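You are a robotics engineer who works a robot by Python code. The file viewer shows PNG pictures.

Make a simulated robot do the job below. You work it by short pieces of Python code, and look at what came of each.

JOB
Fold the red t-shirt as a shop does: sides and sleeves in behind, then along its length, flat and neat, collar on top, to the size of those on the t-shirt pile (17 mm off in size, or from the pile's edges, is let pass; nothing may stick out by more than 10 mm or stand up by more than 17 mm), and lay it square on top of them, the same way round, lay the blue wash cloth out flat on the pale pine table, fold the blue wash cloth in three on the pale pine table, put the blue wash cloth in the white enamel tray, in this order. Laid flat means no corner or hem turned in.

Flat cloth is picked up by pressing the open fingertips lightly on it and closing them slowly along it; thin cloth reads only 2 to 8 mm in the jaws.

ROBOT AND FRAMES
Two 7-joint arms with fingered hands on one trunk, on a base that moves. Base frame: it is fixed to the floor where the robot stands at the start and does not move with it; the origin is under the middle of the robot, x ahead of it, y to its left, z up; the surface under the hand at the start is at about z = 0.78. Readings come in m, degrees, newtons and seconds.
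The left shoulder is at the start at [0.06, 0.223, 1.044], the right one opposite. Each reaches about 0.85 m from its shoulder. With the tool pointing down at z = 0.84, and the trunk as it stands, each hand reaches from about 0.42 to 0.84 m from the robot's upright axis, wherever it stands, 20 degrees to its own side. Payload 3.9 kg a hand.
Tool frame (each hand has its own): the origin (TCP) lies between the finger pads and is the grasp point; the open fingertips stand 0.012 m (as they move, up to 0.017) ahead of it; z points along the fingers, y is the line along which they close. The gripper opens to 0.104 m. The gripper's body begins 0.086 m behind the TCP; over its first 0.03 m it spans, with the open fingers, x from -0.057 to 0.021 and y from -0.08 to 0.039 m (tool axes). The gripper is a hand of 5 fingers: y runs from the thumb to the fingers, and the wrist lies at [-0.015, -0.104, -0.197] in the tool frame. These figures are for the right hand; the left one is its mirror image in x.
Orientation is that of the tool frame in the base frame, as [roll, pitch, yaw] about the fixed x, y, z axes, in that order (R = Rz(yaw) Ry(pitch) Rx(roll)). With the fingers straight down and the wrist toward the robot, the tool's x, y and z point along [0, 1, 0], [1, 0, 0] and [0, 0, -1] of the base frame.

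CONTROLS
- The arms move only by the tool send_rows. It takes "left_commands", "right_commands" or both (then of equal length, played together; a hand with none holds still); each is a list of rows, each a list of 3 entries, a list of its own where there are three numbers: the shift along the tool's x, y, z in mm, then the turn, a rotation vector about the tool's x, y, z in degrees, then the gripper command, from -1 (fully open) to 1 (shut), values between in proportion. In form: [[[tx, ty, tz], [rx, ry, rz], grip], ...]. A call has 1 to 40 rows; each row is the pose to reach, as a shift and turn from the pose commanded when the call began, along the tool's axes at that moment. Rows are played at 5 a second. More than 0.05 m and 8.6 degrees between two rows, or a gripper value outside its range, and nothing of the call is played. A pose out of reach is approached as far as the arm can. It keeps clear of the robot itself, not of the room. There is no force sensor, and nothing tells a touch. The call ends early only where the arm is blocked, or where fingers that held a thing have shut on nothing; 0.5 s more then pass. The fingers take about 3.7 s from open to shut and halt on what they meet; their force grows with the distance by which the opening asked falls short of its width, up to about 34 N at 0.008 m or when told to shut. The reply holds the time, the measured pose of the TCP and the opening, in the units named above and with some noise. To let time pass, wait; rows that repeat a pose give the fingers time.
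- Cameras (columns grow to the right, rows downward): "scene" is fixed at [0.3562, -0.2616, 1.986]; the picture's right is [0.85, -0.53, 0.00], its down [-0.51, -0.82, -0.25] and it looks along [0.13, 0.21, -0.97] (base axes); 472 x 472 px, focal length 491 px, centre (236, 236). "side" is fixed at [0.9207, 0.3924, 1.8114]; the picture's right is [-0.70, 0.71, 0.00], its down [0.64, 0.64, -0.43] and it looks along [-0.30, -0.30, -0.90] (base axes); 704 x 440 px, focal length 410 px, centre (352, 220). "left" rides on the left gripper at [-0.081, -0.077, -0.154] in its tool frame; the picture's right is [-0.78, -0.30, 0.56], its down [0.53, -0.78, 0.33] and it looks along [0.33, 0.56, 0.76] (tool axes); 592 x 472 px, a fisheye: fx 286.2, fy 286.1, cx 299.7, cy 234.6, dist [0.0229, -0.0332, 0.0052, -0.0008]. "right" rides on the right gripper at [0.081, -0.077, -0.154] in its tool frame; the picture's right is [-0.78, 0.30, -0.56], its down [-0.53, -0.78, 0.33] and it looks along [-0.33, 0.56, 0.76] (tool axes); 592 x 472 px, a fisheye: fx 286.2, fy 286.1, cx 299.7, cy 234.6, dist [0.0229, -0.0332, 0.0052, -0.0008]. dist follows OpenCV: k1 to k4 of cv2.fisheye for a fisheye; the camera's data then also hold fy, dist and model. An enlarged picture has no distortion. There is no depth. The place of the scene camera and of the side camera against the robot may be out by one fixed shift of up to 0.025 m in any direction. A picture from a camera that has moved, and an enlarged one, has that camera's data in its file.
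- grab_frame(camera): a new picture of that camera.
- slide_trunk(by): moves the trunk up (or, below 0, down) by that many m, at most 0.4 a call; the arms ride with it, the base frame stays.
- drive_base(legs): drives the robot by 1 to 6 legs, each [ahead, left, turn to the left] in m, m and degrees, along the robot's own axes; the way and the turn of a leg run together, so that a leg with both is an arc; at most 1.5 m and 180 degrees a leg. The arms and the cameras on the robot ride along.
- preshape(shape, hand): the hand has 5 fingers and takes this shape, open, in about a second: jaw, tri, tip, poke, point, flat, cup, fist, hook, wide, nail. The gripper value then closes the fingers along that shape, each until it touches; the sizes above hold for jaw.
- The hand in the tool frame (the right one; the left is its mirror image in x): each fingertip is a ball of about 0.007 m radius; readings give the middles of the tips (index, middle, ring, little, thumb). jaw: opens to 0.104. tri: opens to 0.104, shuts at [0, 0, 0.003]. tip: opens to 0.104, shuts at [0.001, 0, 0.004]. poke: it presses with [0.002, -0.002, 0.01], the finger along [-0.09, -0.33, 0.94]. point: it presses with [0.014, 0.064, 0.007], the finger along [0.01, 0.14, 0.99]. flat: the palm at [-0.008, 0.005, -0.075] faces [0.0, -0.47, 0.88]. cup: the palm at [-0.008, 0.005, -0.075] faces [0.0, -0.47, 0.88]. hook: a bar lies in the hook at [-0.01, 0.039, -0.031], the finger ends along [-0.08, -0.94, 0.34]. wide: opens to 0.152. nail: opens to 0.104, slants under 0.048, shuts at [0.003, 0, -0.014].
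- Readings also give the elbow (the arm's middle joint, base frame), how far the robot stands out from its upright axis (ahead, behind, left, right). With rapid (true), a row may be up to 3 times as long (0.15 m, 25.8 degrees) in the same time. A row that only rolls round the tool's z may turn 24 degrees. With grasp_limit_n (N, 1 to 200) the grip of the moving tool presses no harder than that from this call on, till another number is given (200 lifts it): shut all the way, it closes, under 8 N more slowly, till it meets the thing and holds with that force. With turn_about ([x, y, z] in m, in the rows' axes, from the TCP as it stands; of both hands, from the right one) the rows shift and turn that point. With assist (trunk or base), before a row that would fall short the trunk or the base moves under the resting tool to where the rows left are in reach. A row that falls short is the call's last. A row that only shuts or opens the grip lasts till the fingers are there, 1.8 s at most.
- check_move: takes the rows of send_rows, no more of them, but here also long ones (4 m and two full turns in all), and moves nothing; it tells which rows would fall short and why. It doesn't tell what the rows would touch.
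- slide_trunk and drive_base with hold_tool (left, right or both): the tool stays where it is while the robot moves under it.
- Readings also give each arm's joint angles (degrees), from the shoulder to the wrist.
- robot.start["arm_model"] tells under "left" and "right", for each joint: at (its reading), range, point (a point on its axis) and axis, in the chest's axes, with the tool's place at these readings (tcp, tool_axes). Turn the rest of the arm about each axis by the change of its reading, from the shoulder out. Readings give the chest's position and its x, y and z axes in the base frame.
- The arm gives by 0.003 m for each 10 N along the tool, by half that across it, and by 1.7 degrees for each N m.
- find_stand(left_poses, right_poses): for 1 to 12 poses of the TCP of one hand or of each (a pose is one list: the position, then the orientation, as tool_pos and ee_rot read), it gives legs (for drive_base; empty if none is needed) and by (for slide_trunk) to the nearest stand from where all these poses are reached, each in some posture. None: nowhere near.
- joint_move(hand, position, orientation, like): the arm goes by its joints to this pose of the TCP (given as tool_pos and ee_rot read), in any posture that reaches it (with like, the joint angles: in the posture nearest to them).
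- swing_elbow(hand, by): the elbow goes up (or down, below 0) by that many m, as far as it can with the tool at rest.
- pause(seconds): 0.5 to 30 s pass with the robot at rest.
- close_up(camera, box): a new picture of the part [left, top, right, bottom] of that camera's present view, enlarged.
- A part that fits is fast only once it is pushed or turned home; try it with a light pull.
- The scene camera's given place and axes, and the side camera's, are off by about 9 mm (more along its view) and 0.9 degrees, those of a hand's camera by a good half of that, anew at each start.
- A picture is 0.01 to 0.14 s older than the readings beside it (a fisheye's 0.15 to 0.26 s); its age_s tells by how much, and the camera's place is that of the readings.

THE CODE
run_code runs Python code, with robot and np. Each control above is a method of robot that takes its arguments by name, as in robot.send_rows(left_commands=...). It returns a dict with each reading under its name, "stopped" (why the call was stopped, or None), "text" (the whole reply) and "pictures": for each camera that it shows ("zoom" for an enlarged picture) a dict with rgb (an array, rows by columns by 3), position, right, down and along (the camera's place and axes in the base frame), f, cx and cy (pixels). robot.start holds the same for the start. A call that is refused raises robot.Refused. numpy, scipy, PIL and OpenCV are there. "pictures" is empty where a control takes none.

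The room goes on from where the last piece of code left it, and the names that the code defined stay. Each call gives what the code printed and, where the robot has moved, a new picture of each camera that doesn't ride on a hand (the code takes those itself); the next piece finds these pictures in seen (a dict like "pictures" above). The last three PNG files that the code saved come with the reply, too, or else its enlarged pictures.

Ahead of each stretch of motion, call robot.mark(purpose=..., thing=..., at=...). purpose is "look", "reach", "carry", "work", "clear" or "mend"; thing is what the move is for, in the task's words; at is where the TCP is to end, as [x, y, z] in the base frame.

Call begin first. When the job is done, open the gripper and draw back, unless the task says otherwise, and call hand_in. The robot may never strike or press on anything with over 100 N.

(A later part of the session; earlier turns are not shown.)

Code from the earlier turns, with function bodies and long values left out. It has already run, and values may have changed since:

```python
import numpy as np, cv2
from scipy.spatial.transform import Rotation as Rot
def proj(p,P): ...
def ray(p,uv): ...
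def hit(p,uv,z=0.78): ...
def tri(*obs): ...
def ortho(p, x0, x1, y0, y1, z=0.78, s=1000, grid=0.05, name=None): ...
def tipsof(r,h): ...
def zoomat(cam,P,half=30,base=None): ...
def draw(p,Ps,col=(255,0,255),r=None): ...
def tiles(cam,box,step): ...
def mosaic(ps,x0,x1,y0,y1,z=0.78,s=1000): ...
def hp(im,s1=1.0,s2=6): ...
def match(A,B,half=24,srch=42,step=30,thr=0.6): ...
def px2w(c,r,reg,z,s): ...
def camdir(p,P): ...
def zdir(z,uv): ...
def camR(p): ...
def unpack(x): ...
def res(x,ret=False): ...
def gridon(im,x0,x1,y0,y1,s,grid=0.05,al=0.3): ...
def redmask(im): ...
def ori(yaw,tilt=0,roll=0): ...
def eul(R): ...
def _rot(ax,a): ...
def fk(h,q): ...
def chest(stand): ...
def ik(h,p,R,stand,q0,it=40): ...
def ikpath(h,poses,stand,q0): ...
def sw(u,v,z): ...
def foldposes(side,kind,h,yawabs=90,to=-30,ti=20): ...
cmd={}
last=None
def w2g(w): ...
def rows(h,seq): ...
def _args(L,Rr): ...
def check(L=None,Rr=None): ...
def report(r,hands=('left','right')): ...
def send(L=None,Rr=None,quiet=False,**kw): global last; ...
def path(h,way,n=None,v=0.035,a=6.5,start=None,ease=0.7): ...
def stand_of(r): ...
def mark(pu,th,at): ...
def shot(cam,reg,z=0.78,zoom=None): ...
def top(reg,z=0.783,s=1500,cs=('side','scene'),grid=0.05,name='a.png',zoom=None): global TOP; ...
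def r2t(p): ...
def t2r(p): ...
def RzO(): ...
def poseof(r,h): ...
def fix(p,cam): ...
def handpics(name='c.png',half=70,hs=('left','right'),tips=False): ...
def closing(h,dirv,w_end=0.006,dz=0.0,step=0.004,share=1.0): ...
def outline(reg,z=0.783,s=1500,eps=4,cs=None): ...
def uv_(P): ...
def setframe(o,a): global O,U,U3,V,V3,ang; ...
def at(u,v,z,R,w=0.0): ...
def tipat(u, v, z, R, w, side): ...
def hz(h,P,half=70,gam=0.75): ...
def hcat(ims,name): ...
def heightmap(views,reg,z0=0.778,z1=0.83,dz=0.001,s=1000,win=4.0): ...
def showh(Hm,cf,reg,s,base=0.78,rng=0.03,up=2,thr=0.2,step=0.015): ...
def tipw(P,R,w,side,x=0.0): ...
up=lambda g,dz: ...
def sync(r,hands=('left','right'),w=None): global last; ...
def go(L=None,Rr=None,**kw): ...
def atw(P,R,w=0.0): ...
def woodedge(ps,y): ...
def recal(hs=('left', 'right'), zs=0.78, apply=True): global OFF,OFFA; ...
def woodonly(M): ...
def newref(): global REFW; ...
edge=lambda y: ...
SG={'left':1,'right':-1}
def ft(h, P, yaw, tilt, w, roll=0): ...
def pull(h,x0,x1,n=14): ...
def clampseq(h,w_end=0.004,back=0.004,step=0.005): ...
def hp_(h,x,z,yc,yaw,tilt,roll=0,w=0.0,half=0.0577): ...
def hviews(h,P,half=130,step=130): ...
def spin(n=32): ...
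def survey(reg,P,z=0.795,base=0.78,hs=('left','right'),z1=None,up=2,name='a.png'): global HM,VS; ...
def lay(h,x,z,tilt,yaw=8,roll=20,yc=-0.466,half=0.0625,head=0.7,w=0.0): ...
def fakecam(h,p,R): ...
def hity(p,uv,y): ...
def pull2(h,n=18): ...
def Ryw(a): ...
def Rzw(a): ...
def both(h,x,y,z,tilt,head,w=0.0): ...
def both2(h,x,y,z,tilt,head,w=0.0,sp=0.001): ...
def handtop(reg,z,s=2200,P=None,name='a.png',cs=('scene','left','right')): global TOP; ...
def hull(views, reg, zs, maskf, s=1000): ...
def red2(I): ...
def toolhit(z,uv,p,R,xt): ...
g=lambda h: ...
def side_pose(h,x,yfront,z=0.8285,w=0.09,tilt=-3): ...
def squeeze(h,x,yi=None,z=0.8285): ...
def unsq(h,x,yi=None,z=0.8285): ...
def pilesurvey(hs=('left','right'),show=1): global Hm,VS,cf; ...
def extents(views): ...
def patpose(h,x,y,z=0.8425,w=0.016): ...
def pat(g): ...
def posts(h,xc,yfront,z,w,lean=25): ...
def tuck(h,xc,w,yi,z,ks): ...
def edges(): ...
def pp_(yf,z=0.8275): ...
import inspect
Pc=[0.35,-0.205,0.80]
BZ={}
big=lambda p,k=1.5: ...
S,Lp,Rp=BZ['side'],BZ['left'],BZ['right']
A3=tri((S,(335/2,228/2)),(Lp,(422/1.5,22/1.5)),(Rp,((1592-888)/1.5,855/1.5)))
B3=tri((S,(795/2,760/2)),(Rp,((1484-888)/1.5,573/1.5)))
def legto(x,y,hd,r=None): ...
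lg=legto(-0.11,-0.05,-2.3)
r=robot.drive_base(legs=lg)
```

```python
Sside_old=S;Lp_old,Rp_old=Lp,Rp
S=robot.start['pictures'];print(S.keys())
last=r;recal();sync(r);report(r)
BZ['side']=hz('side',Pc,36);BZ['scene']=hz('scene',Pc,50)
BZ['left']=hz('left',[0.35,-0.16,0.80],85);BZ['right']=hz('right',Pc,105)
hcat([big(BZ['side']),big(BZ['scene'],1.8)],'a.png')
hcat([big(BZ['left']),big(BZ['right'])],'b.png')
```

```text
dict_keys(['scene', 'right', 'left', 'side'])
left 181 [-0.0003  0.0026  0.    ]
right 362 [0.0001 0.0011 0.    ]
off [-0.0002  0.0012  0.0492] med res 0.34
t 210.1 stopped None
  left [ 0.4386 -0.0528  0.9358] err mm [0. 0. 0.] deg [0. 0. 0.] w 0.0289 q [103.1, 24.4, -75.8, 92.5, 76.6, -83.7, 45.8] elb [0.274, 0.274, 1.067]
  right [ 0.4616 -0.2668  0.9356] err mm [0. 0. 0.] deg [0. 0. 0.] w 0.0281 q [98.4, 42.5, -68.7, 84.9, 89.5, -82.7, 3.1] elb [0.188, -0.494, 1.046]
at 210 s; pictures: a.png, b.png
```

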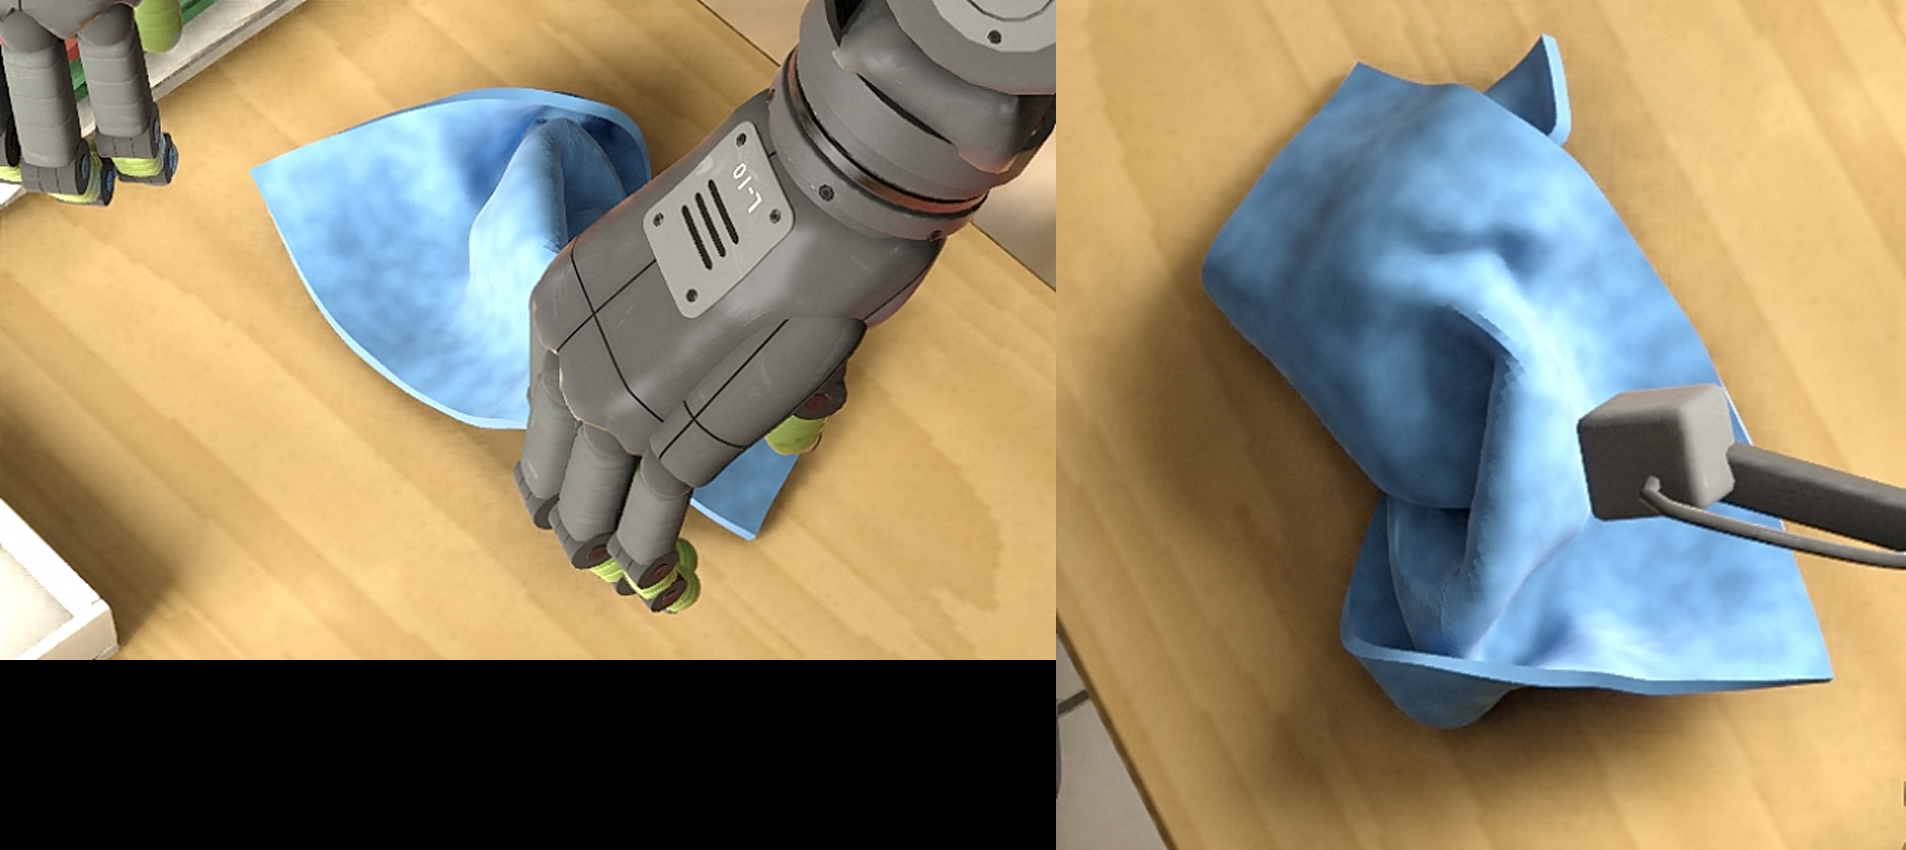

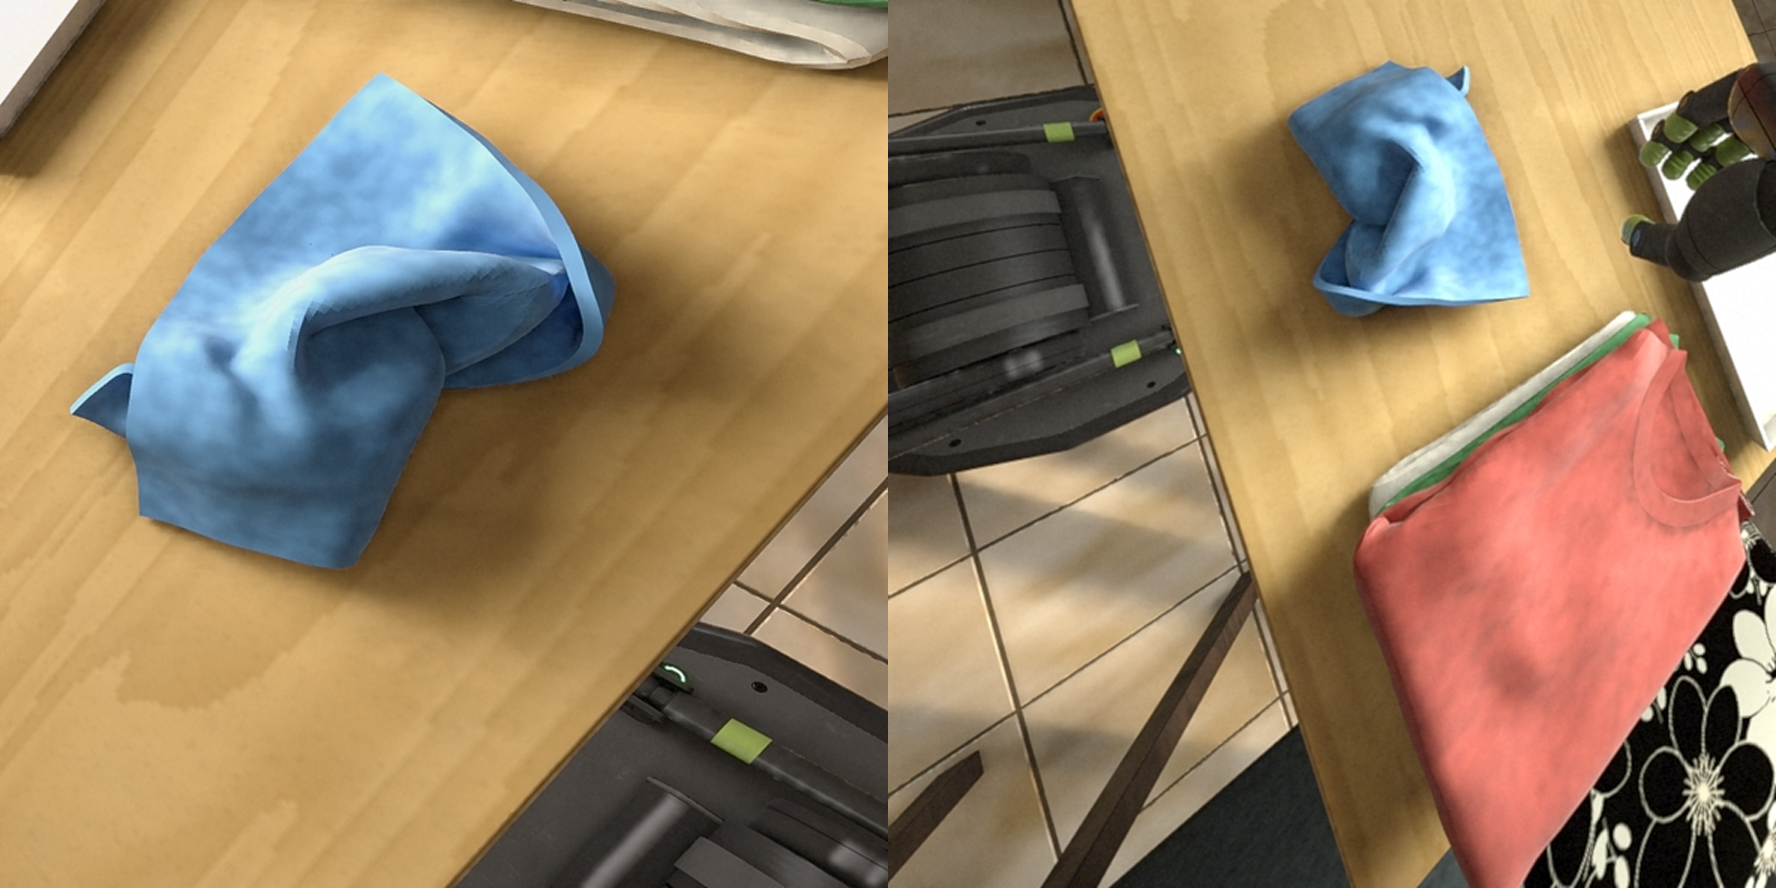

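```python
Ls,Rs_,Sc=BZ['left'],BZ['right'],BZ['scene']
C3=tri((Sside_old,(1005/2,716/2)),(Ls,(141/1.5,515/1.5)),(Sc,((1359-1056)/1.8,63/1.8)),(Rs_,((1390-888)/1.5,61/1.5)));print('C',C3)
print('B',tri((Sside_old,(795/2,760/2)),(Ls,(72/1.5,412/1.5)),(Sc,((1547-1056)/1.8,36/1.8))))
print('A',tri((Sside_old,(335/2,228/2)),(Ls,(383/1.5,74/1.5)),(Sc,((1832-1056)/1.8,679/1.8))))
# hem curves: match polylines of two views by epipolar nearest
def curve3(p1,pts1,p2,pts2):
    pts2=np.array(pts2,float);s=np.r_[0,np.cumsum(np.linalg.norm(np.diff(pts2,axis=0),axis=1))]
    d=np.array([np.interp(np.linspace(0,s[-1],400),s,pts2[:,i]) for i in(0,1)]).T;out=[]
    for uv in pts1:
        c=[tri((p1,uv),(p2,q)) for q in d];e=[np.linalg.norm(np.cross(x[0]-ray(p1,uv)[0],ray(p1,uv)[1]/np.linalg.norm(ray(p1,uv)[1]))) for x in c]
        out.append(c[int(np.argmin(e))][0])
    return np.array(out)
hemS=np.array([(337,228),(380,330),(420,400),(470,465),(540,515),(630,558),(700,563),(780,578),(850,610),(900,645),(950,682),(1007,712)])/2
hemL=np.array([(383,74),(335,110),(295,160),(250,210),(200,262),(160,315),(138,350),(130,400),(127,440),(137,470),(141,515)])/1.5
H3=curve3(Sside_old,hemS,Ls,hemL);print(H3.round(4));print('len',np.linalg.norm(np.diff(H3,axis=0),axis=1).sum())
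reg=(0.25,0.45,-0.34,-0.07)
VS2=[shot('scene',reg,0.8,100),[Sside_old],hviews('left',Pc,100,100),hviews('right',Pc,100,100)]
Hm,cf=heightmap(VS2,reg,z0=0.778,z1=0.86)
hcat([showh(Hm,cf,reg,1000,base=0.78,rng=0.06,up=3),gridon(mosaic(VS2[0],*reg,z=0.80,s=3000),*reg,3000,0.02,0.15)],'a.png')
```

```text
C (array([ 0.3680537 , -0.09818794,  0.78368527]), [0.0005, 0.001, 0.0001, 0.0004])
B (array([ 0.41775252, -0.12082942,  0.79211159]), [0.0008, 0.0008, 0.0002])
A (array([ 0.39191888, -0.31321991,  0.80511353]), [0.0002, 0.0006, 0.0005])
[[ 0.3914 -0.3132  0.8049]
 [ 0.4004 -0.2887  0.7941]
 [ 0.4031 -0.2723  0.7836]
 [ 0.4062 -0.2508  0.7796]
 [ 0.4089 -0.2213  0.7881]
 [ 0.4086 -0.1887  0.8005]
 [ 0.406  -0.1659  0.8167]
 [ 0.3996 -0.1448  0.8243]
 [ 0.392  -0.1289  0.8197]
 [ 0.3851 -0.1187  0.809 ]
 [ 0.3764 -0.11    0.7943]
 [ 0.3679 -0.0985  0.785 ]]
len 0.25775721560761705
at 210 s; pictures: a.png
```

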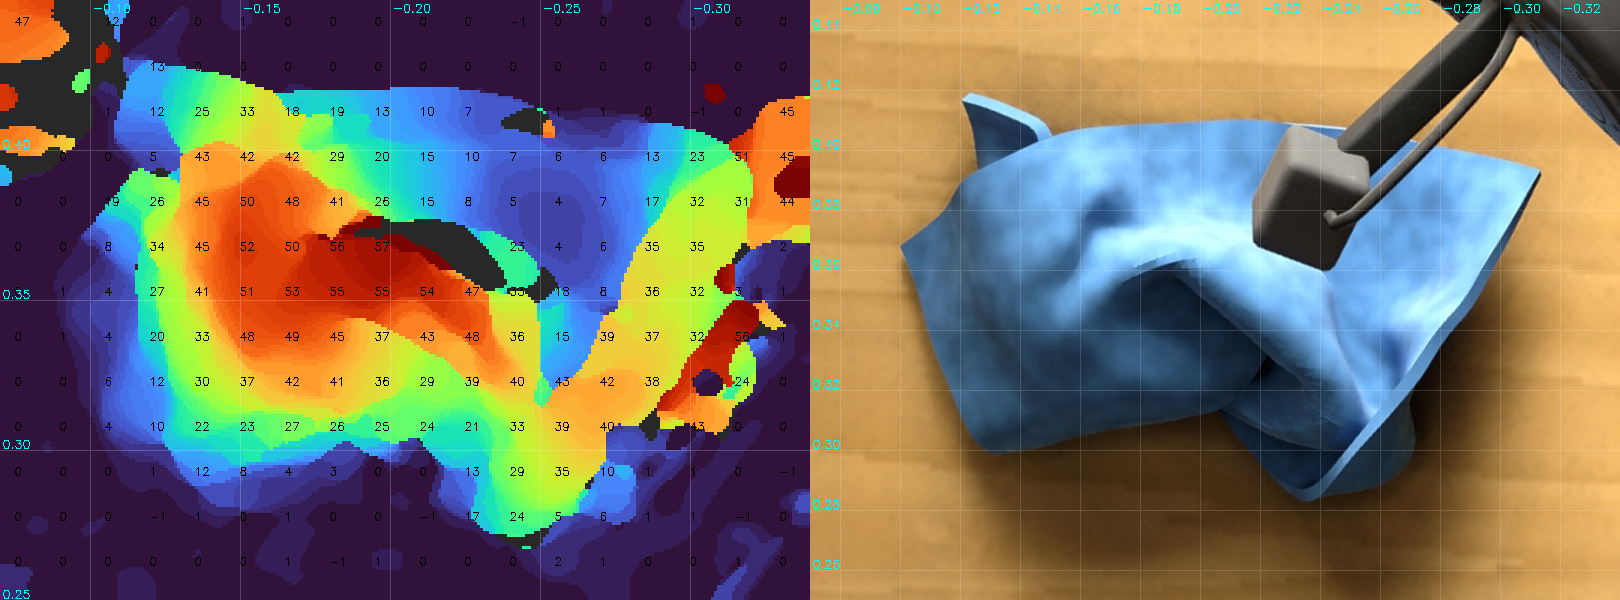

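```python
def idx(h,P,yaw,tilt,w,roll=0):  # pose with the index tip's centre at P; roll>0 leans outward
    return tipw(P,ori(yaw,tilt,-SG[h]*roll),w,1,-SG[h]*0.006)
gpre=idx('left',[0.408,-0.098,0.835],35,-40,0.04,5)
gin=idx('left',[0.378,-0.120,0.790],35,-40,0.04,5)
Lr=path('left',[(cmd['left'][0]*0.4+gpre[0]*0.6+[0,0,0.015],ori(10,-28,-3),0.036),gpre])
print(len(Lr),check(Lr+path('left',[gin],start=gpre),None))
print([j['range'] for j in robot.start['arm_model']['left']['joints']] if 'joints' in robot.start['arm_model']['left'] else robot.start['arm_model']['left'].keys())
```

```text
every row is in reach
left fingertips at the last pose, as now bent (base frame): [[0.375, -0.122, 0.793], [0.364, -0.109, 0.792], [0.356, -0.094, 0.793], [0.354, -0.075, 0.8], [0.343, -0.137, 0.822]]
13 every row is in reach
left fingertips at the last pose, as now bent (base frame): [[0.375, -0.122, 0.793], [0.364, -0.109, 0.792], [0.356, -0.094, 0.793], [0.354, -0.075, 0.8], [0.343, -0.137, 0.822]]
(h, poses, stand, q0)
dict_keys(['at', 'range', 'point', 'axis', 'slides', 'tcp', 'tool_axes'])
at 210 s; pictures: scene, side
```

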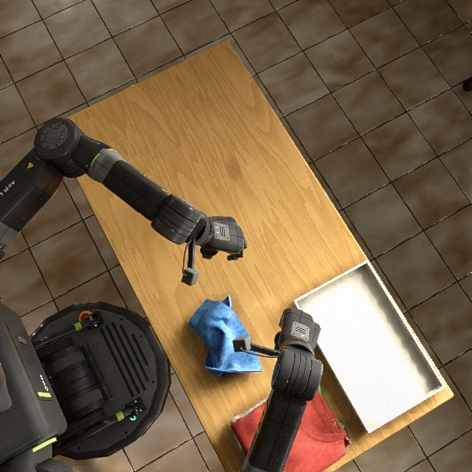

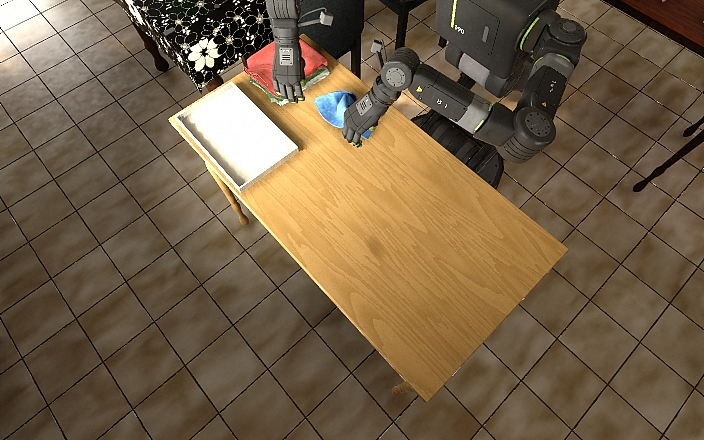

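```python
gpre=idx('left',[0.410,-0.100,0.832],25,-45,0.04,5)
Lr=path('left',[(cmd['left'][0]*0.4+gpre[0]*0.6+[0,0,0.015],ori(4,-30,-3),0.036),gpre])
mark('reach','blue wash cloth',gpre[0])
r=go(Lr,None);report(r,['left'])
Z1=hz('left',[0.378,-0.12,0.80],60);Z2=hz('right',[0.378,-0.12,0.80],45);Z3=hz('scene',[0.378,-0.12,0.80],25)
hcat([big(Z1),big(Z2)],'a.png')
```

```text
t 213.2 stopped None
  left [ 0.3921 -0.1027  0.8531] err mm [ 0.2 -1.2 -0.1] deg [ 0.   0.  -0.1] w 0.0374 q [93.9, 14.1, -76.7, 77.4, 89.4, -96.1, 93.9] elb [0.287, 0.216, 1.016]
t 213.2 stopped None
  left [ 0.3921 -0.1027  0.8531] err mm [ 0.2 -1.2 -0.1] deg [ 0.   0.  -0.1] w 0.0374 q [93.9, 14.1, -76.7, 77.4, 89.4, -96.1, 93.9] elb [0.287, 0.216, 1.016]
at 213 s; pictures: scene, side, a.png
```

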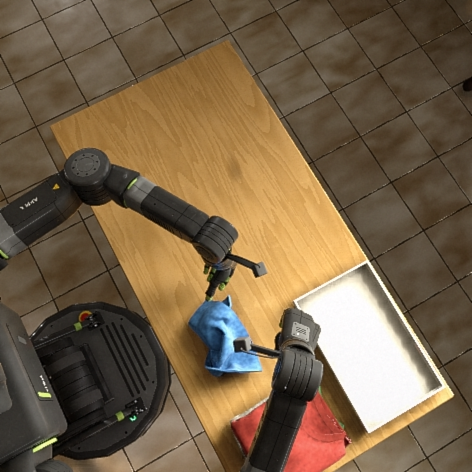

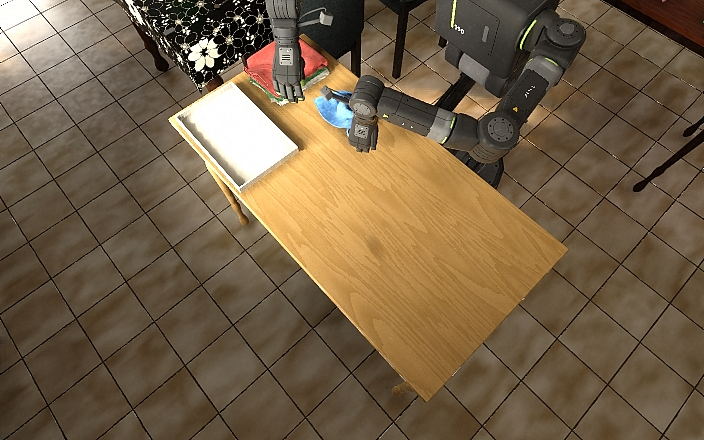

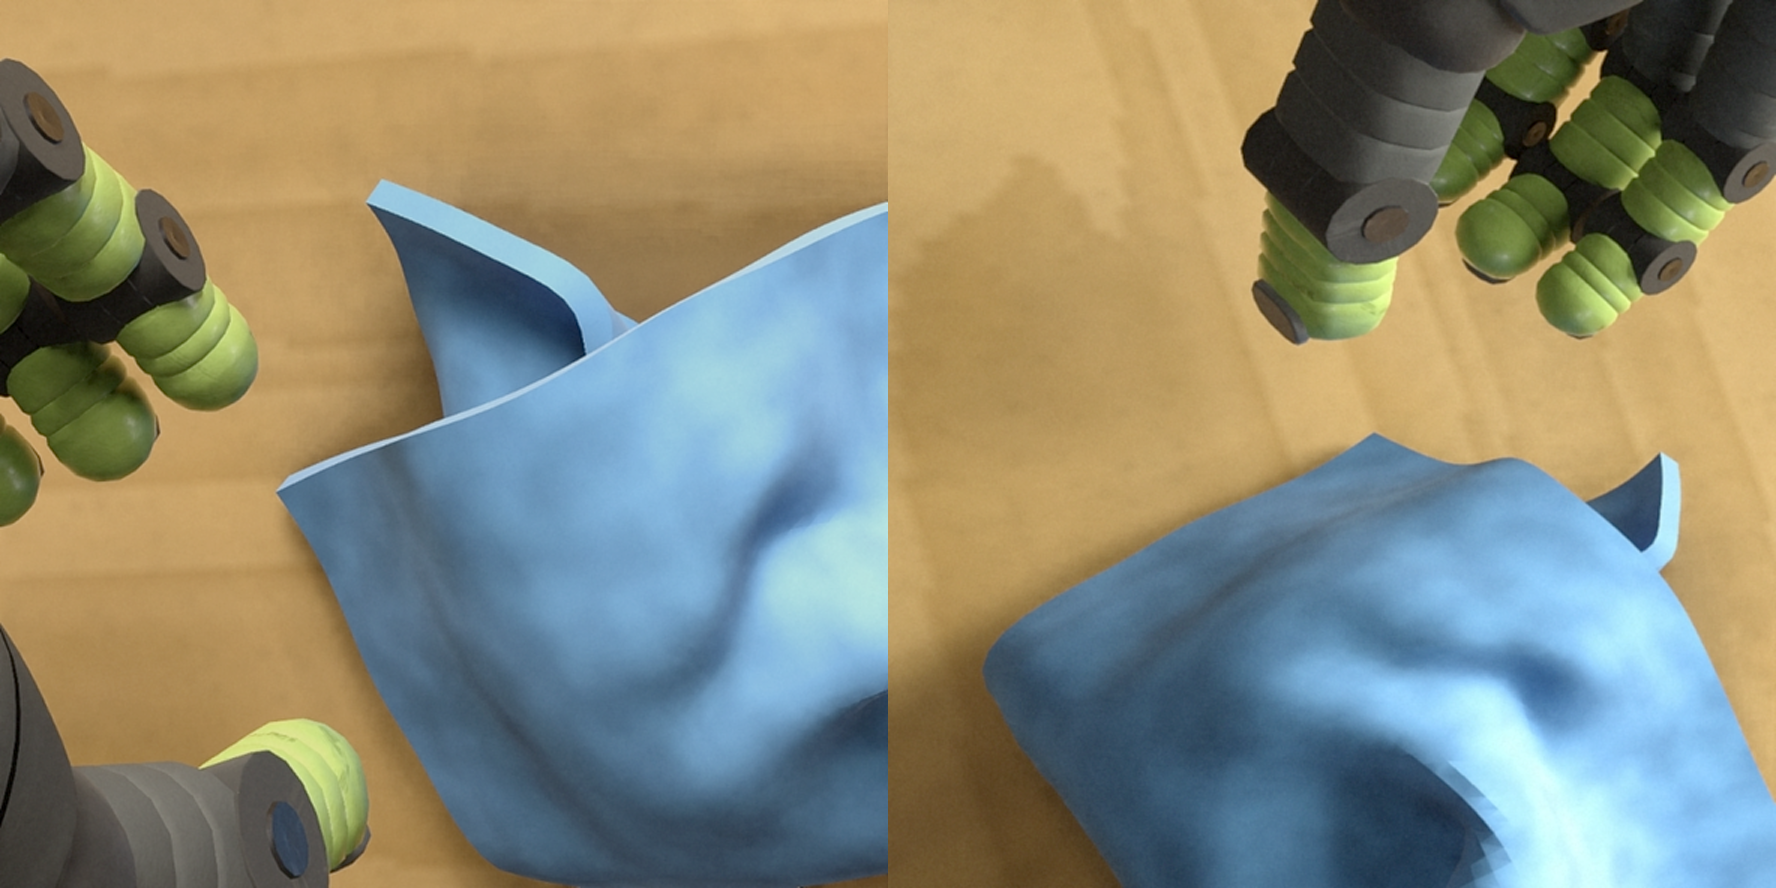

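```python
hem1=np.array([(278,491),(310,474),(350,455),(400,440),(450,421),(500,404),(550,382),(600,352),(650,322),(750,270),(880,210)])/1.5
hemS2=np.array([(1003,712),(950,677),(900,641),(850,605),(815,587),(780,575),(700,560),(630,556),(540,511)])/2
print(curve3(Z1,hem1[:10],Sside_old,hemS2).round(4))
print(curve3(Z1,hem1[:10],Ls,hemL).round(4))
lowS=np.array([(803,756),(830,737),(860,714),(880,685),(900,660),(925,630)])/2
print('low',curve3(Z1,np.array([(368,205),(400,255),(418,305),(435,360),(443,415)])/1.5,Sside_old,lowS).round(4))
p,R=poseof(r,'left')
J=tri((Z1,(175/1.5,238/1.5)),(Z2,((1668-888)/1.5,267/1.5)));print(J,R.T@(J[0]-p))
J=tri((Z1,(42/1.5,118/1.5)),(Z2,((1755-888)/1.5,173/1.5)));print(J,R.T@(J[0]-p))
J=tri((Z1,(290/1.5,838/1.5)),(Z2,((1385-888)/1.5,222/1.5)));print(J,R.T@(J[0]-p))
print(r['left_fingertips'],np.round(tipsof(r,'left'),4));print(robot.start['arm_model']['left']['range'])
```

```text
[[ 0.3679 -0.0997  0.7839]
 [ 0.3751 -0.1071  0.7947]
 [ 0.384  -0.1155  0.809 ]
 [ 0.3888 -0.1236  0.8166]
 [ 0.3937 -0.1311  0.8234]
 [ 0.3956 -0.1378  0.8238]
 [ 0.3976 -0.1445  0.8229]
 [ 0.4007 -0.1513  0.8221]
 [ 0.4035 -0.158   0.8206]
 [ 0.4066 -0.1719  0.8134]]
[[ 0.369  -0.1001  0.7864]
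 [ 0.374  -0.1067  0.7921]
 [ 0.3799 -0.1143  0.7998]
 [ 0.3892 -0.1237  0.8175]
 [ 0.393  -0.1309  0.8216]
 [ 0.3965 -0.138   0.826 ]
 [ 0.3992 -0.1444  0.8268]
 [ 0.4022 -0.151   0.8258]
 [ 0.4046 -0.1579  0.8236]
 [ 0.4067 -0.1719  0.8136]]
low [[ 0.4156 -0.1215  0.7913]
 [ 0.4053 -0.1246  0.7841]
 [ 0.3958 -0.1261  0.7805]
 [ 0.3861 -0.1275  0.7801]
 [ 0.3783 -0.1279  0.784 ]]
(array([ 0.42622874, -0.10169334,  0.83697106]), [0.0004, 0.0004]) [-0.01434563  0.03358959 -0.00957164]
(array([ 0.44551368, -0.09269412,  0.8509733 ]), [0.0002, 0.0002]) [-0.01647312  0.03873978 -0.03442937]
(array([ 0.382256  , -0.11491158,  0.89166433]), [0.0003, 0.0003]) [-0.00837503 -0.03721833 -0.01666157]
[[-0.0064, 0.0269, 0.0039], [0.0113, 0.0275, 0.004], [0.0282, 0.0273, -0.0003], [0.0429, 0.0287, -0.0125], [-0.0002, -0.0273, 0.0037]] [[ 0.41   -0.1018  0.8317]
 [ 0.402  -0.0861  0.8301]
 [ 0.3964 -0.0697  0.8323]
 [ 0.3976 -0.0518  0.839 ]
 [ 0.3725 -0.1124  0.8698]]
[[-66.0, 170.0], [-23.0, 147.0], [-147.0, 147.0], [2.0, 144.0], [-164.0, 164.0], [-115.0, 115.0], [-172.0, 172.0]]
at 213 s; pictures: none, as the robot has not moved
```

```python
way=[idx('left',P,25,-45,0.0374,7) for P in([0.401,-0.111,0.803],[0.394,-0.118,0.7908],[0.380,-0.1235,0.7905],[0.367,-0.1245,0.7905])]
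cmd['left']=(cmd['left'][0],cmd['left'][1],0.04)
way=[(p,R,0.04) for p,R,w in way]
Lr=path('left',way,v=0.012);print(len(Lr))
mark('reach','blue wash cloth',way[-1][0])
r=go(Lr,None);print(np.round(tipsof(r,'left'),4))
Z1=hz('left',[0.365,-0.12,0.80],60);Z2=hz('right',[0.365,-0.12,0.80],45);Z3=hz('side',[0.365,-0.12,0.80],22)
hcat([big(Z1),big(Z2)],'a.png');hcat([big(Z3)],'b.png')
```

```text
8
t 215.1 stopped None
  left [ 0.351  -0.1266  0.812 ] err mm [ 1.4 -1.   1.4] deg [ 0.2 -0.3 -0.1] w 0.0382 q [89.3, 14.5, -79.4, 87.0, 85.6, -90.6, 103.4] elb [0.283, 0.219, 0.991]
[[ 0.3693 -0.1256  0.7909]
 [ 0.3608 -0.1105  0.7905]
 [ 0.3548 -0.0939  0.7906]
 [ 0.3555 -0.0758  0.797 ]
 [ 0.3313 -0.1365  0.8286]]
at 215 s; pictures: scene, side, a.png, b.png
```

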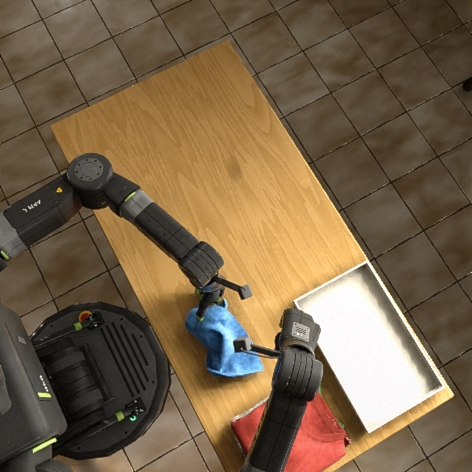

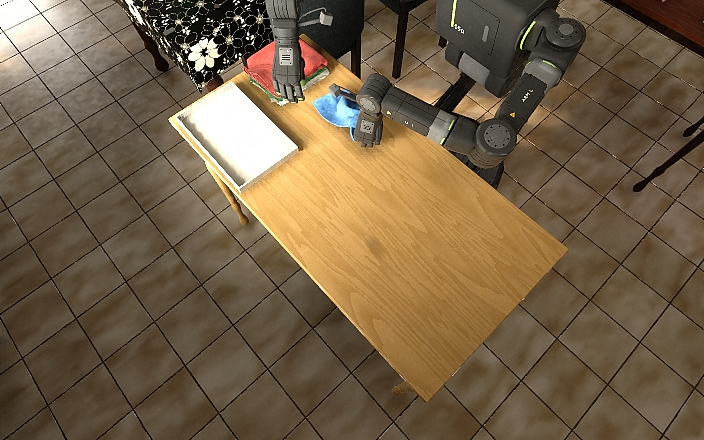

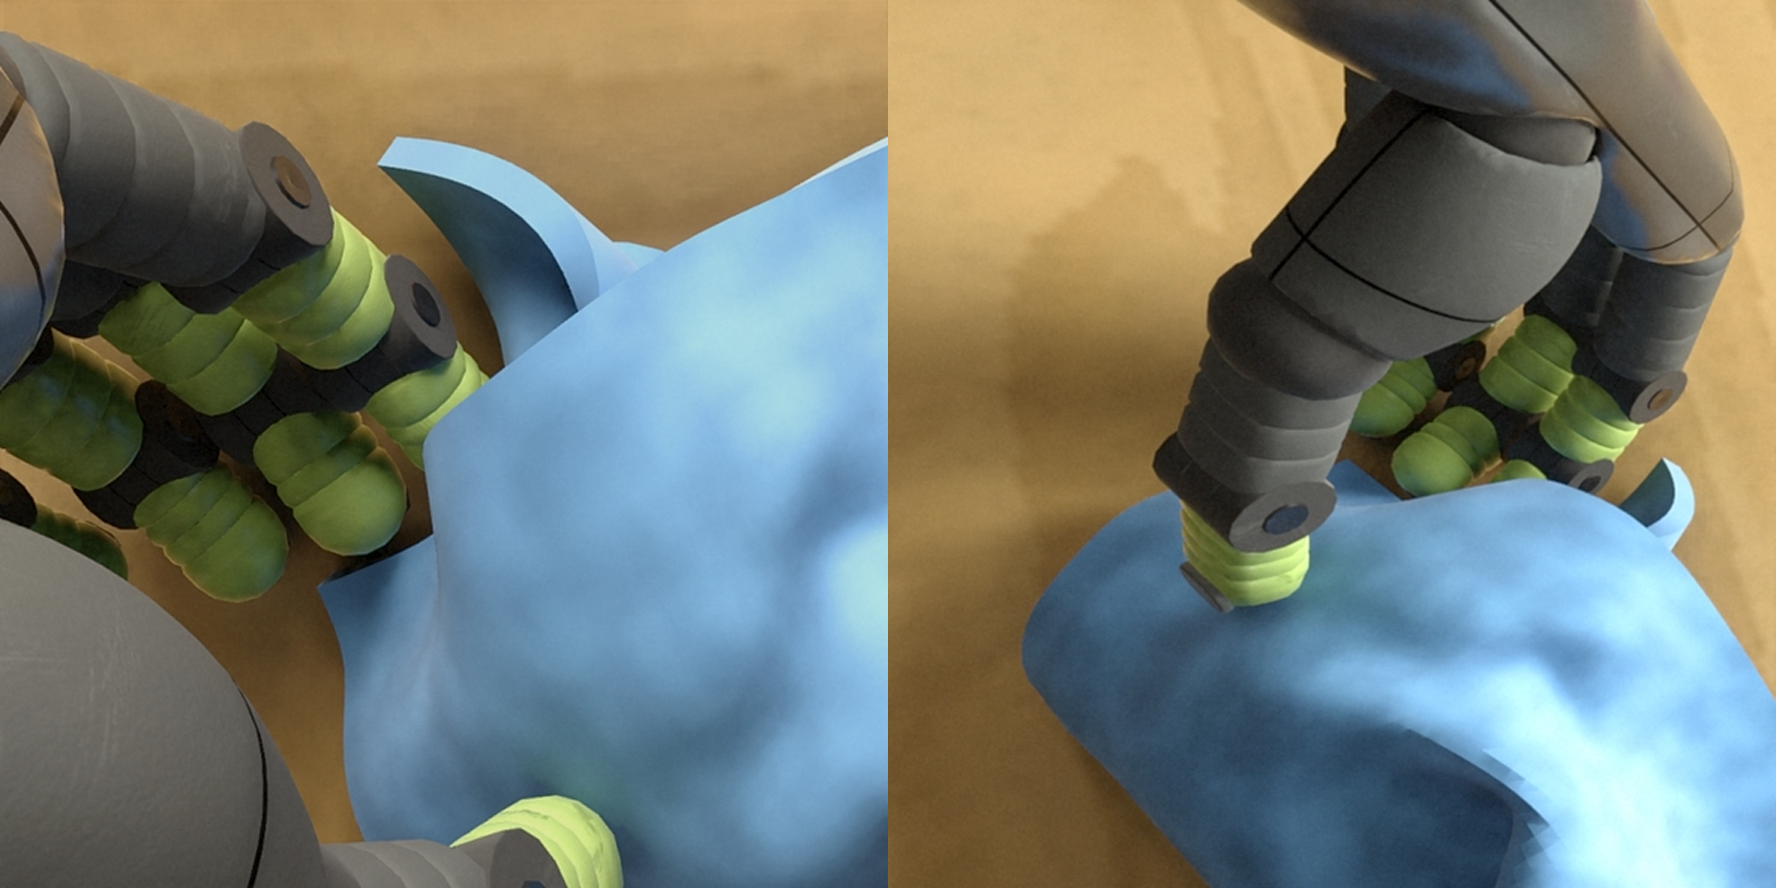

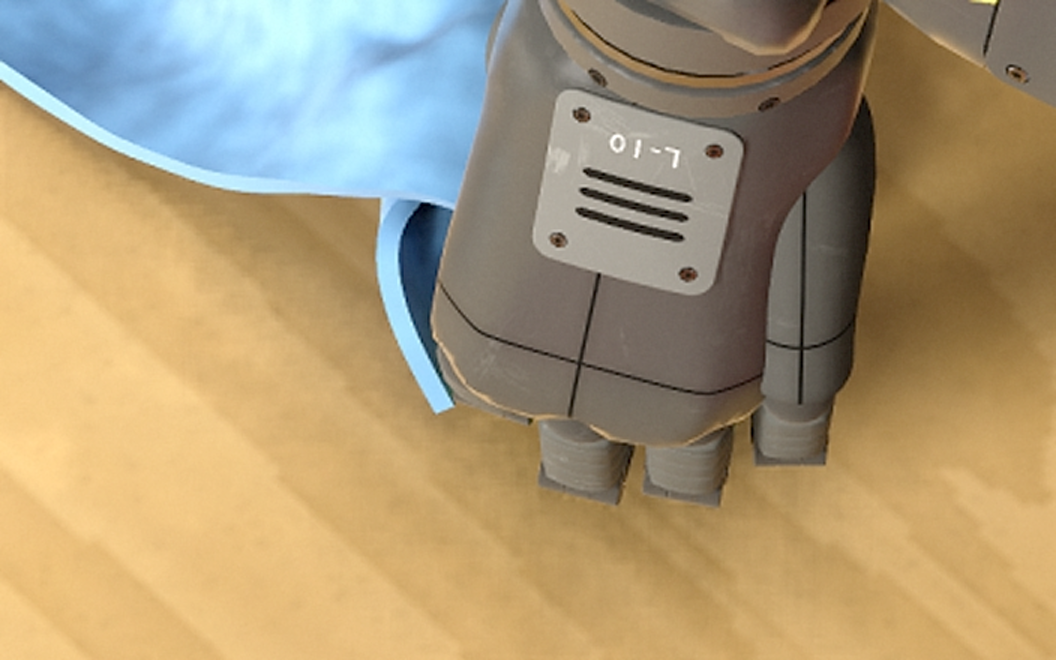

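```python
P0=np.array([0.367,-0.1245,0.7905]);P1=np.array([0.364,-0.116,0.806]);Lr=[]
ws=[0.034,0.027,0.020,0.014,0.009,0.004,0.0,0.0]
for i,w in enumerate(ws):
    k=min(1,(i+1)/4);p,R,_=idx('left',P0+(P1-P0)*k,25,-45,max(w,0.004),7);Lr.append((p,R,w))
mark('reach','blue wash cloth',Lr[-1][0])
r=go(Lr,None,grasp_limit_n=12)
Z1=hz('left',[0.36,-0.115,0.81],60);Z2=hz('right',[0.36,-0.115,0.81],45)
hcat([big(Z1),big(Z2)],'a.png')
```

```text
t 217.3 stopped None
  left [ 0.3571 -0.113   0.8146] err mm [-0.2 -0.9  0.3] deg [ 0.3  0.  -0.2] w 0.0137 q [89.4, 16.3, -78.8, 87.0, 86.2, -91.2, 101.6] elb [0.282, 0.229, 0.992]
at 217 s; pictures: scene, side, a.png
```

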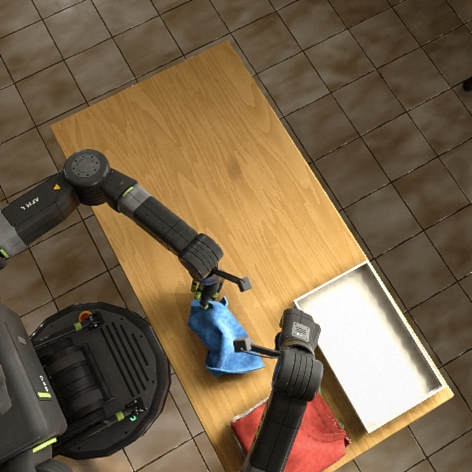

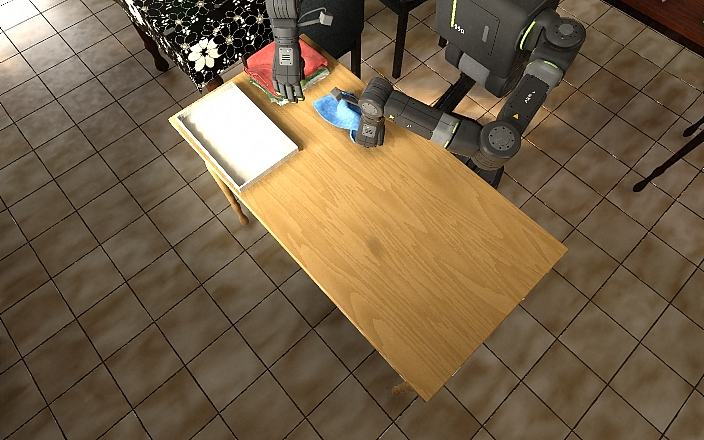

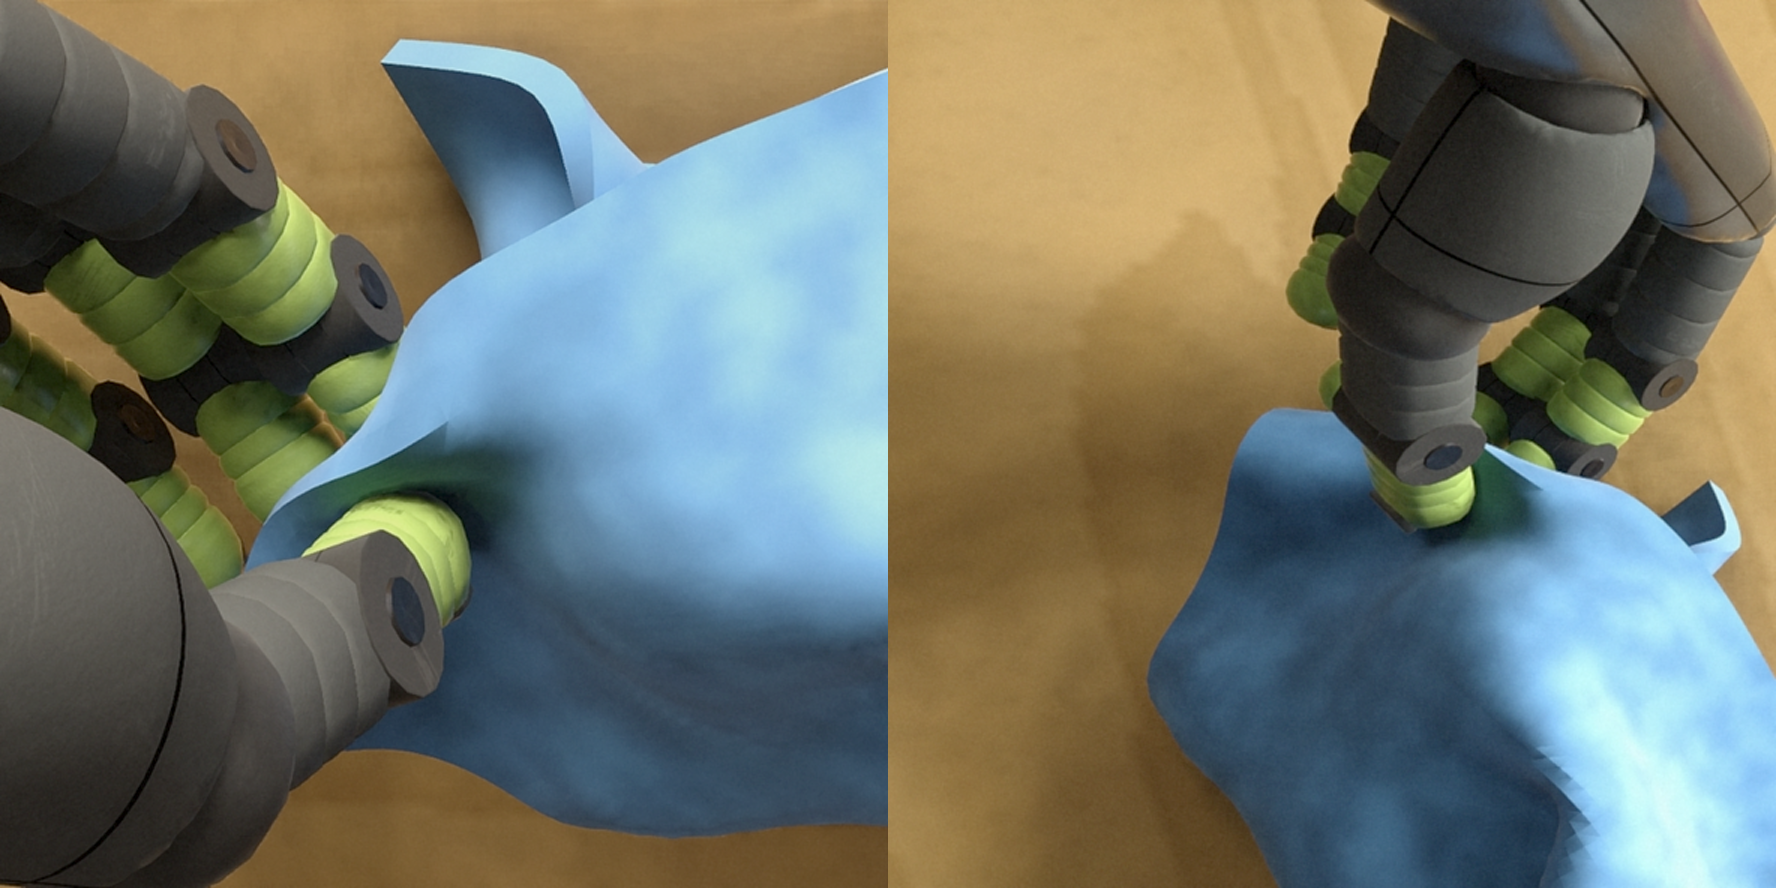

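```python
g=robot.grab_frame(camera='left');print(g['left_grip_width'],g['left_fingertips'],g['time_s'])
Z1=hz('left',[0.355,-0.112,0.81],100);Z2=hz('scene',[0.355,-0.112,0.81],22);Z3=hz('side',[0.355,-0.112,0.80],22)
hcat([big(Z1),big(Z2,1.8)],'a.png');hcat([big(Z3)],'b.png')
```

```text
Traceback (most recent call last):
  File "code88", line 1, in <module>
    g=robot.grab_frame(camera='left');print(g['left_grip_width'],g['left_fingertips'],g['time_s'])
                                            ~^^^^^^^^^^^^^^^^^^^
KeyError: 'left_grip_width'
at 217 s; pictures: none, as the robot has not moved
```

```python
print(g.keys(),g['text'][:300]);print(r['left_fingertips'])
Z1=hz('left',[0.355,-0.112,0.81],100);Z2=hz('scene',[0.355,-0.112,0.81],22);Z3=hz('side',[0.355,-0.112,0.80],22)
hcat([big(Z1),big(Z2,1.8)],'a.png');hcat([big(Z3)],'b.png')
```

```text
dict_keys(['stopped', 'text', 'taken', 'pictures']) taken
[[-0.005, 0.0133, 0.0032], [0.0114, 0.0129, 0.0029], [0.0279, 0.0102, -0.0004], [0.0422, 0.0107, -0.0115], [-0.0012, -0.0052, -0.0004]]
at 217 s; pictures: a.png, b.png
```

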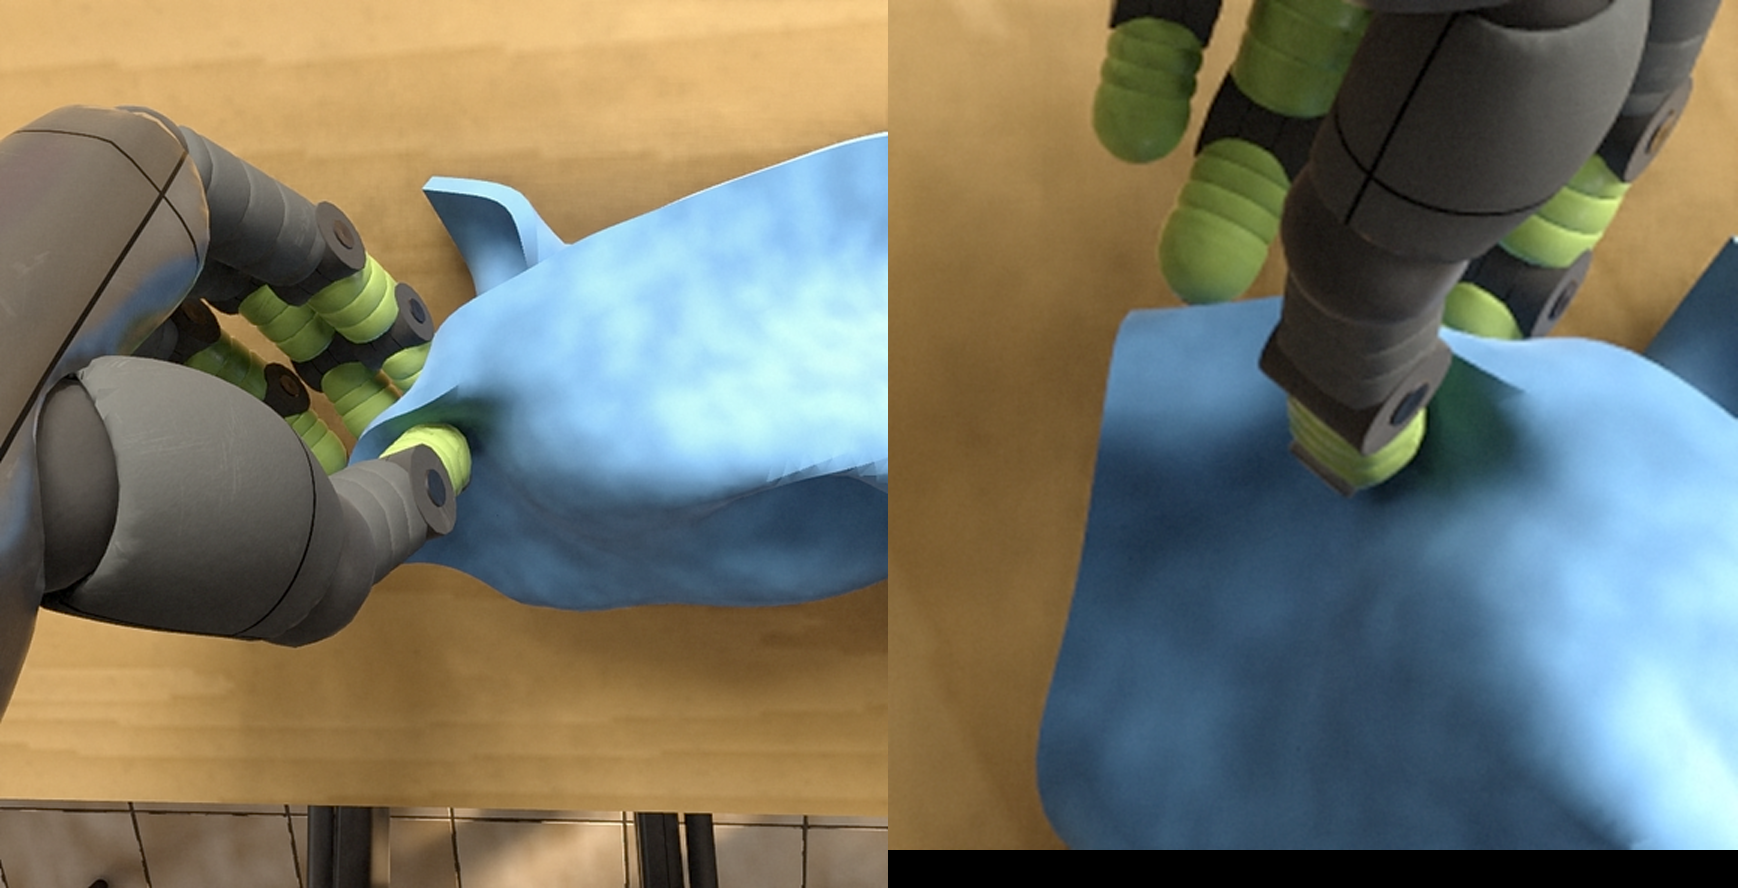

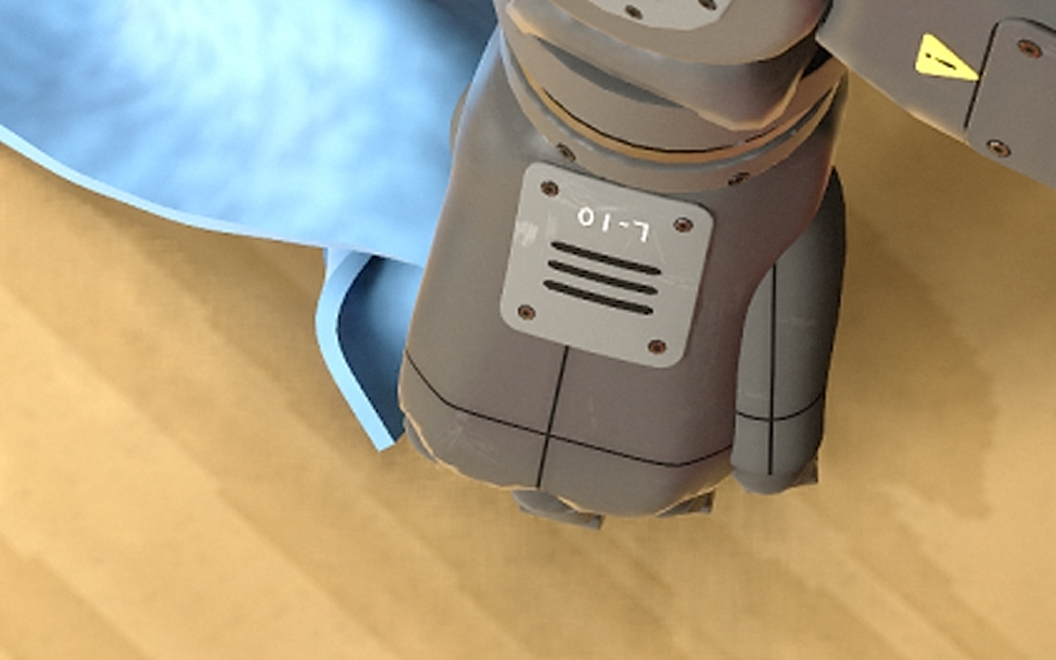

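```python
g1=(np.array([0.372,-0.015,0.832]),ori(10,-38,-3),0.0)
Lr=path('left',[g1],n=8)
mark('work','blue wash cloth',g1[0])
r=go(Lr,None);print(r['left_fingertips'])
Pc=[0.36,-0.13,0.80]
Zs=hz('side',Pc,45);Zc=hz('scene',Pc,55);Zl=hz('left',Pc,130);Zr=hz('right',Pc,110)
hcat([big(Zs),big(Zc,1.8)],'a.png');hcat([big(Zl),big(Zr)],'b.png')
```

```text
t 219.5 stopped None
  left [ 0.3723 -0.0155  0.8319] err mm [ 0.3 -0.5 -0.1] deg [ 0.2  0.2 -0. ] w 0.0133 q [92.5, 26.6, -78.5, 92.2, 85.1, -96.4, 79.2] elb [0.269, 0.285, 1.011]
[[-0.005, 0.0133, 0.0032], [0.0114, 0.0129, 0.0029], [0.0276, 0.0092, 0.0], [0.0422, 0.0107, -0.0115], [-0.0009, -0.0036, 0.0002]]
at 219 s; pictures: scene, side, a.png, b.png
```

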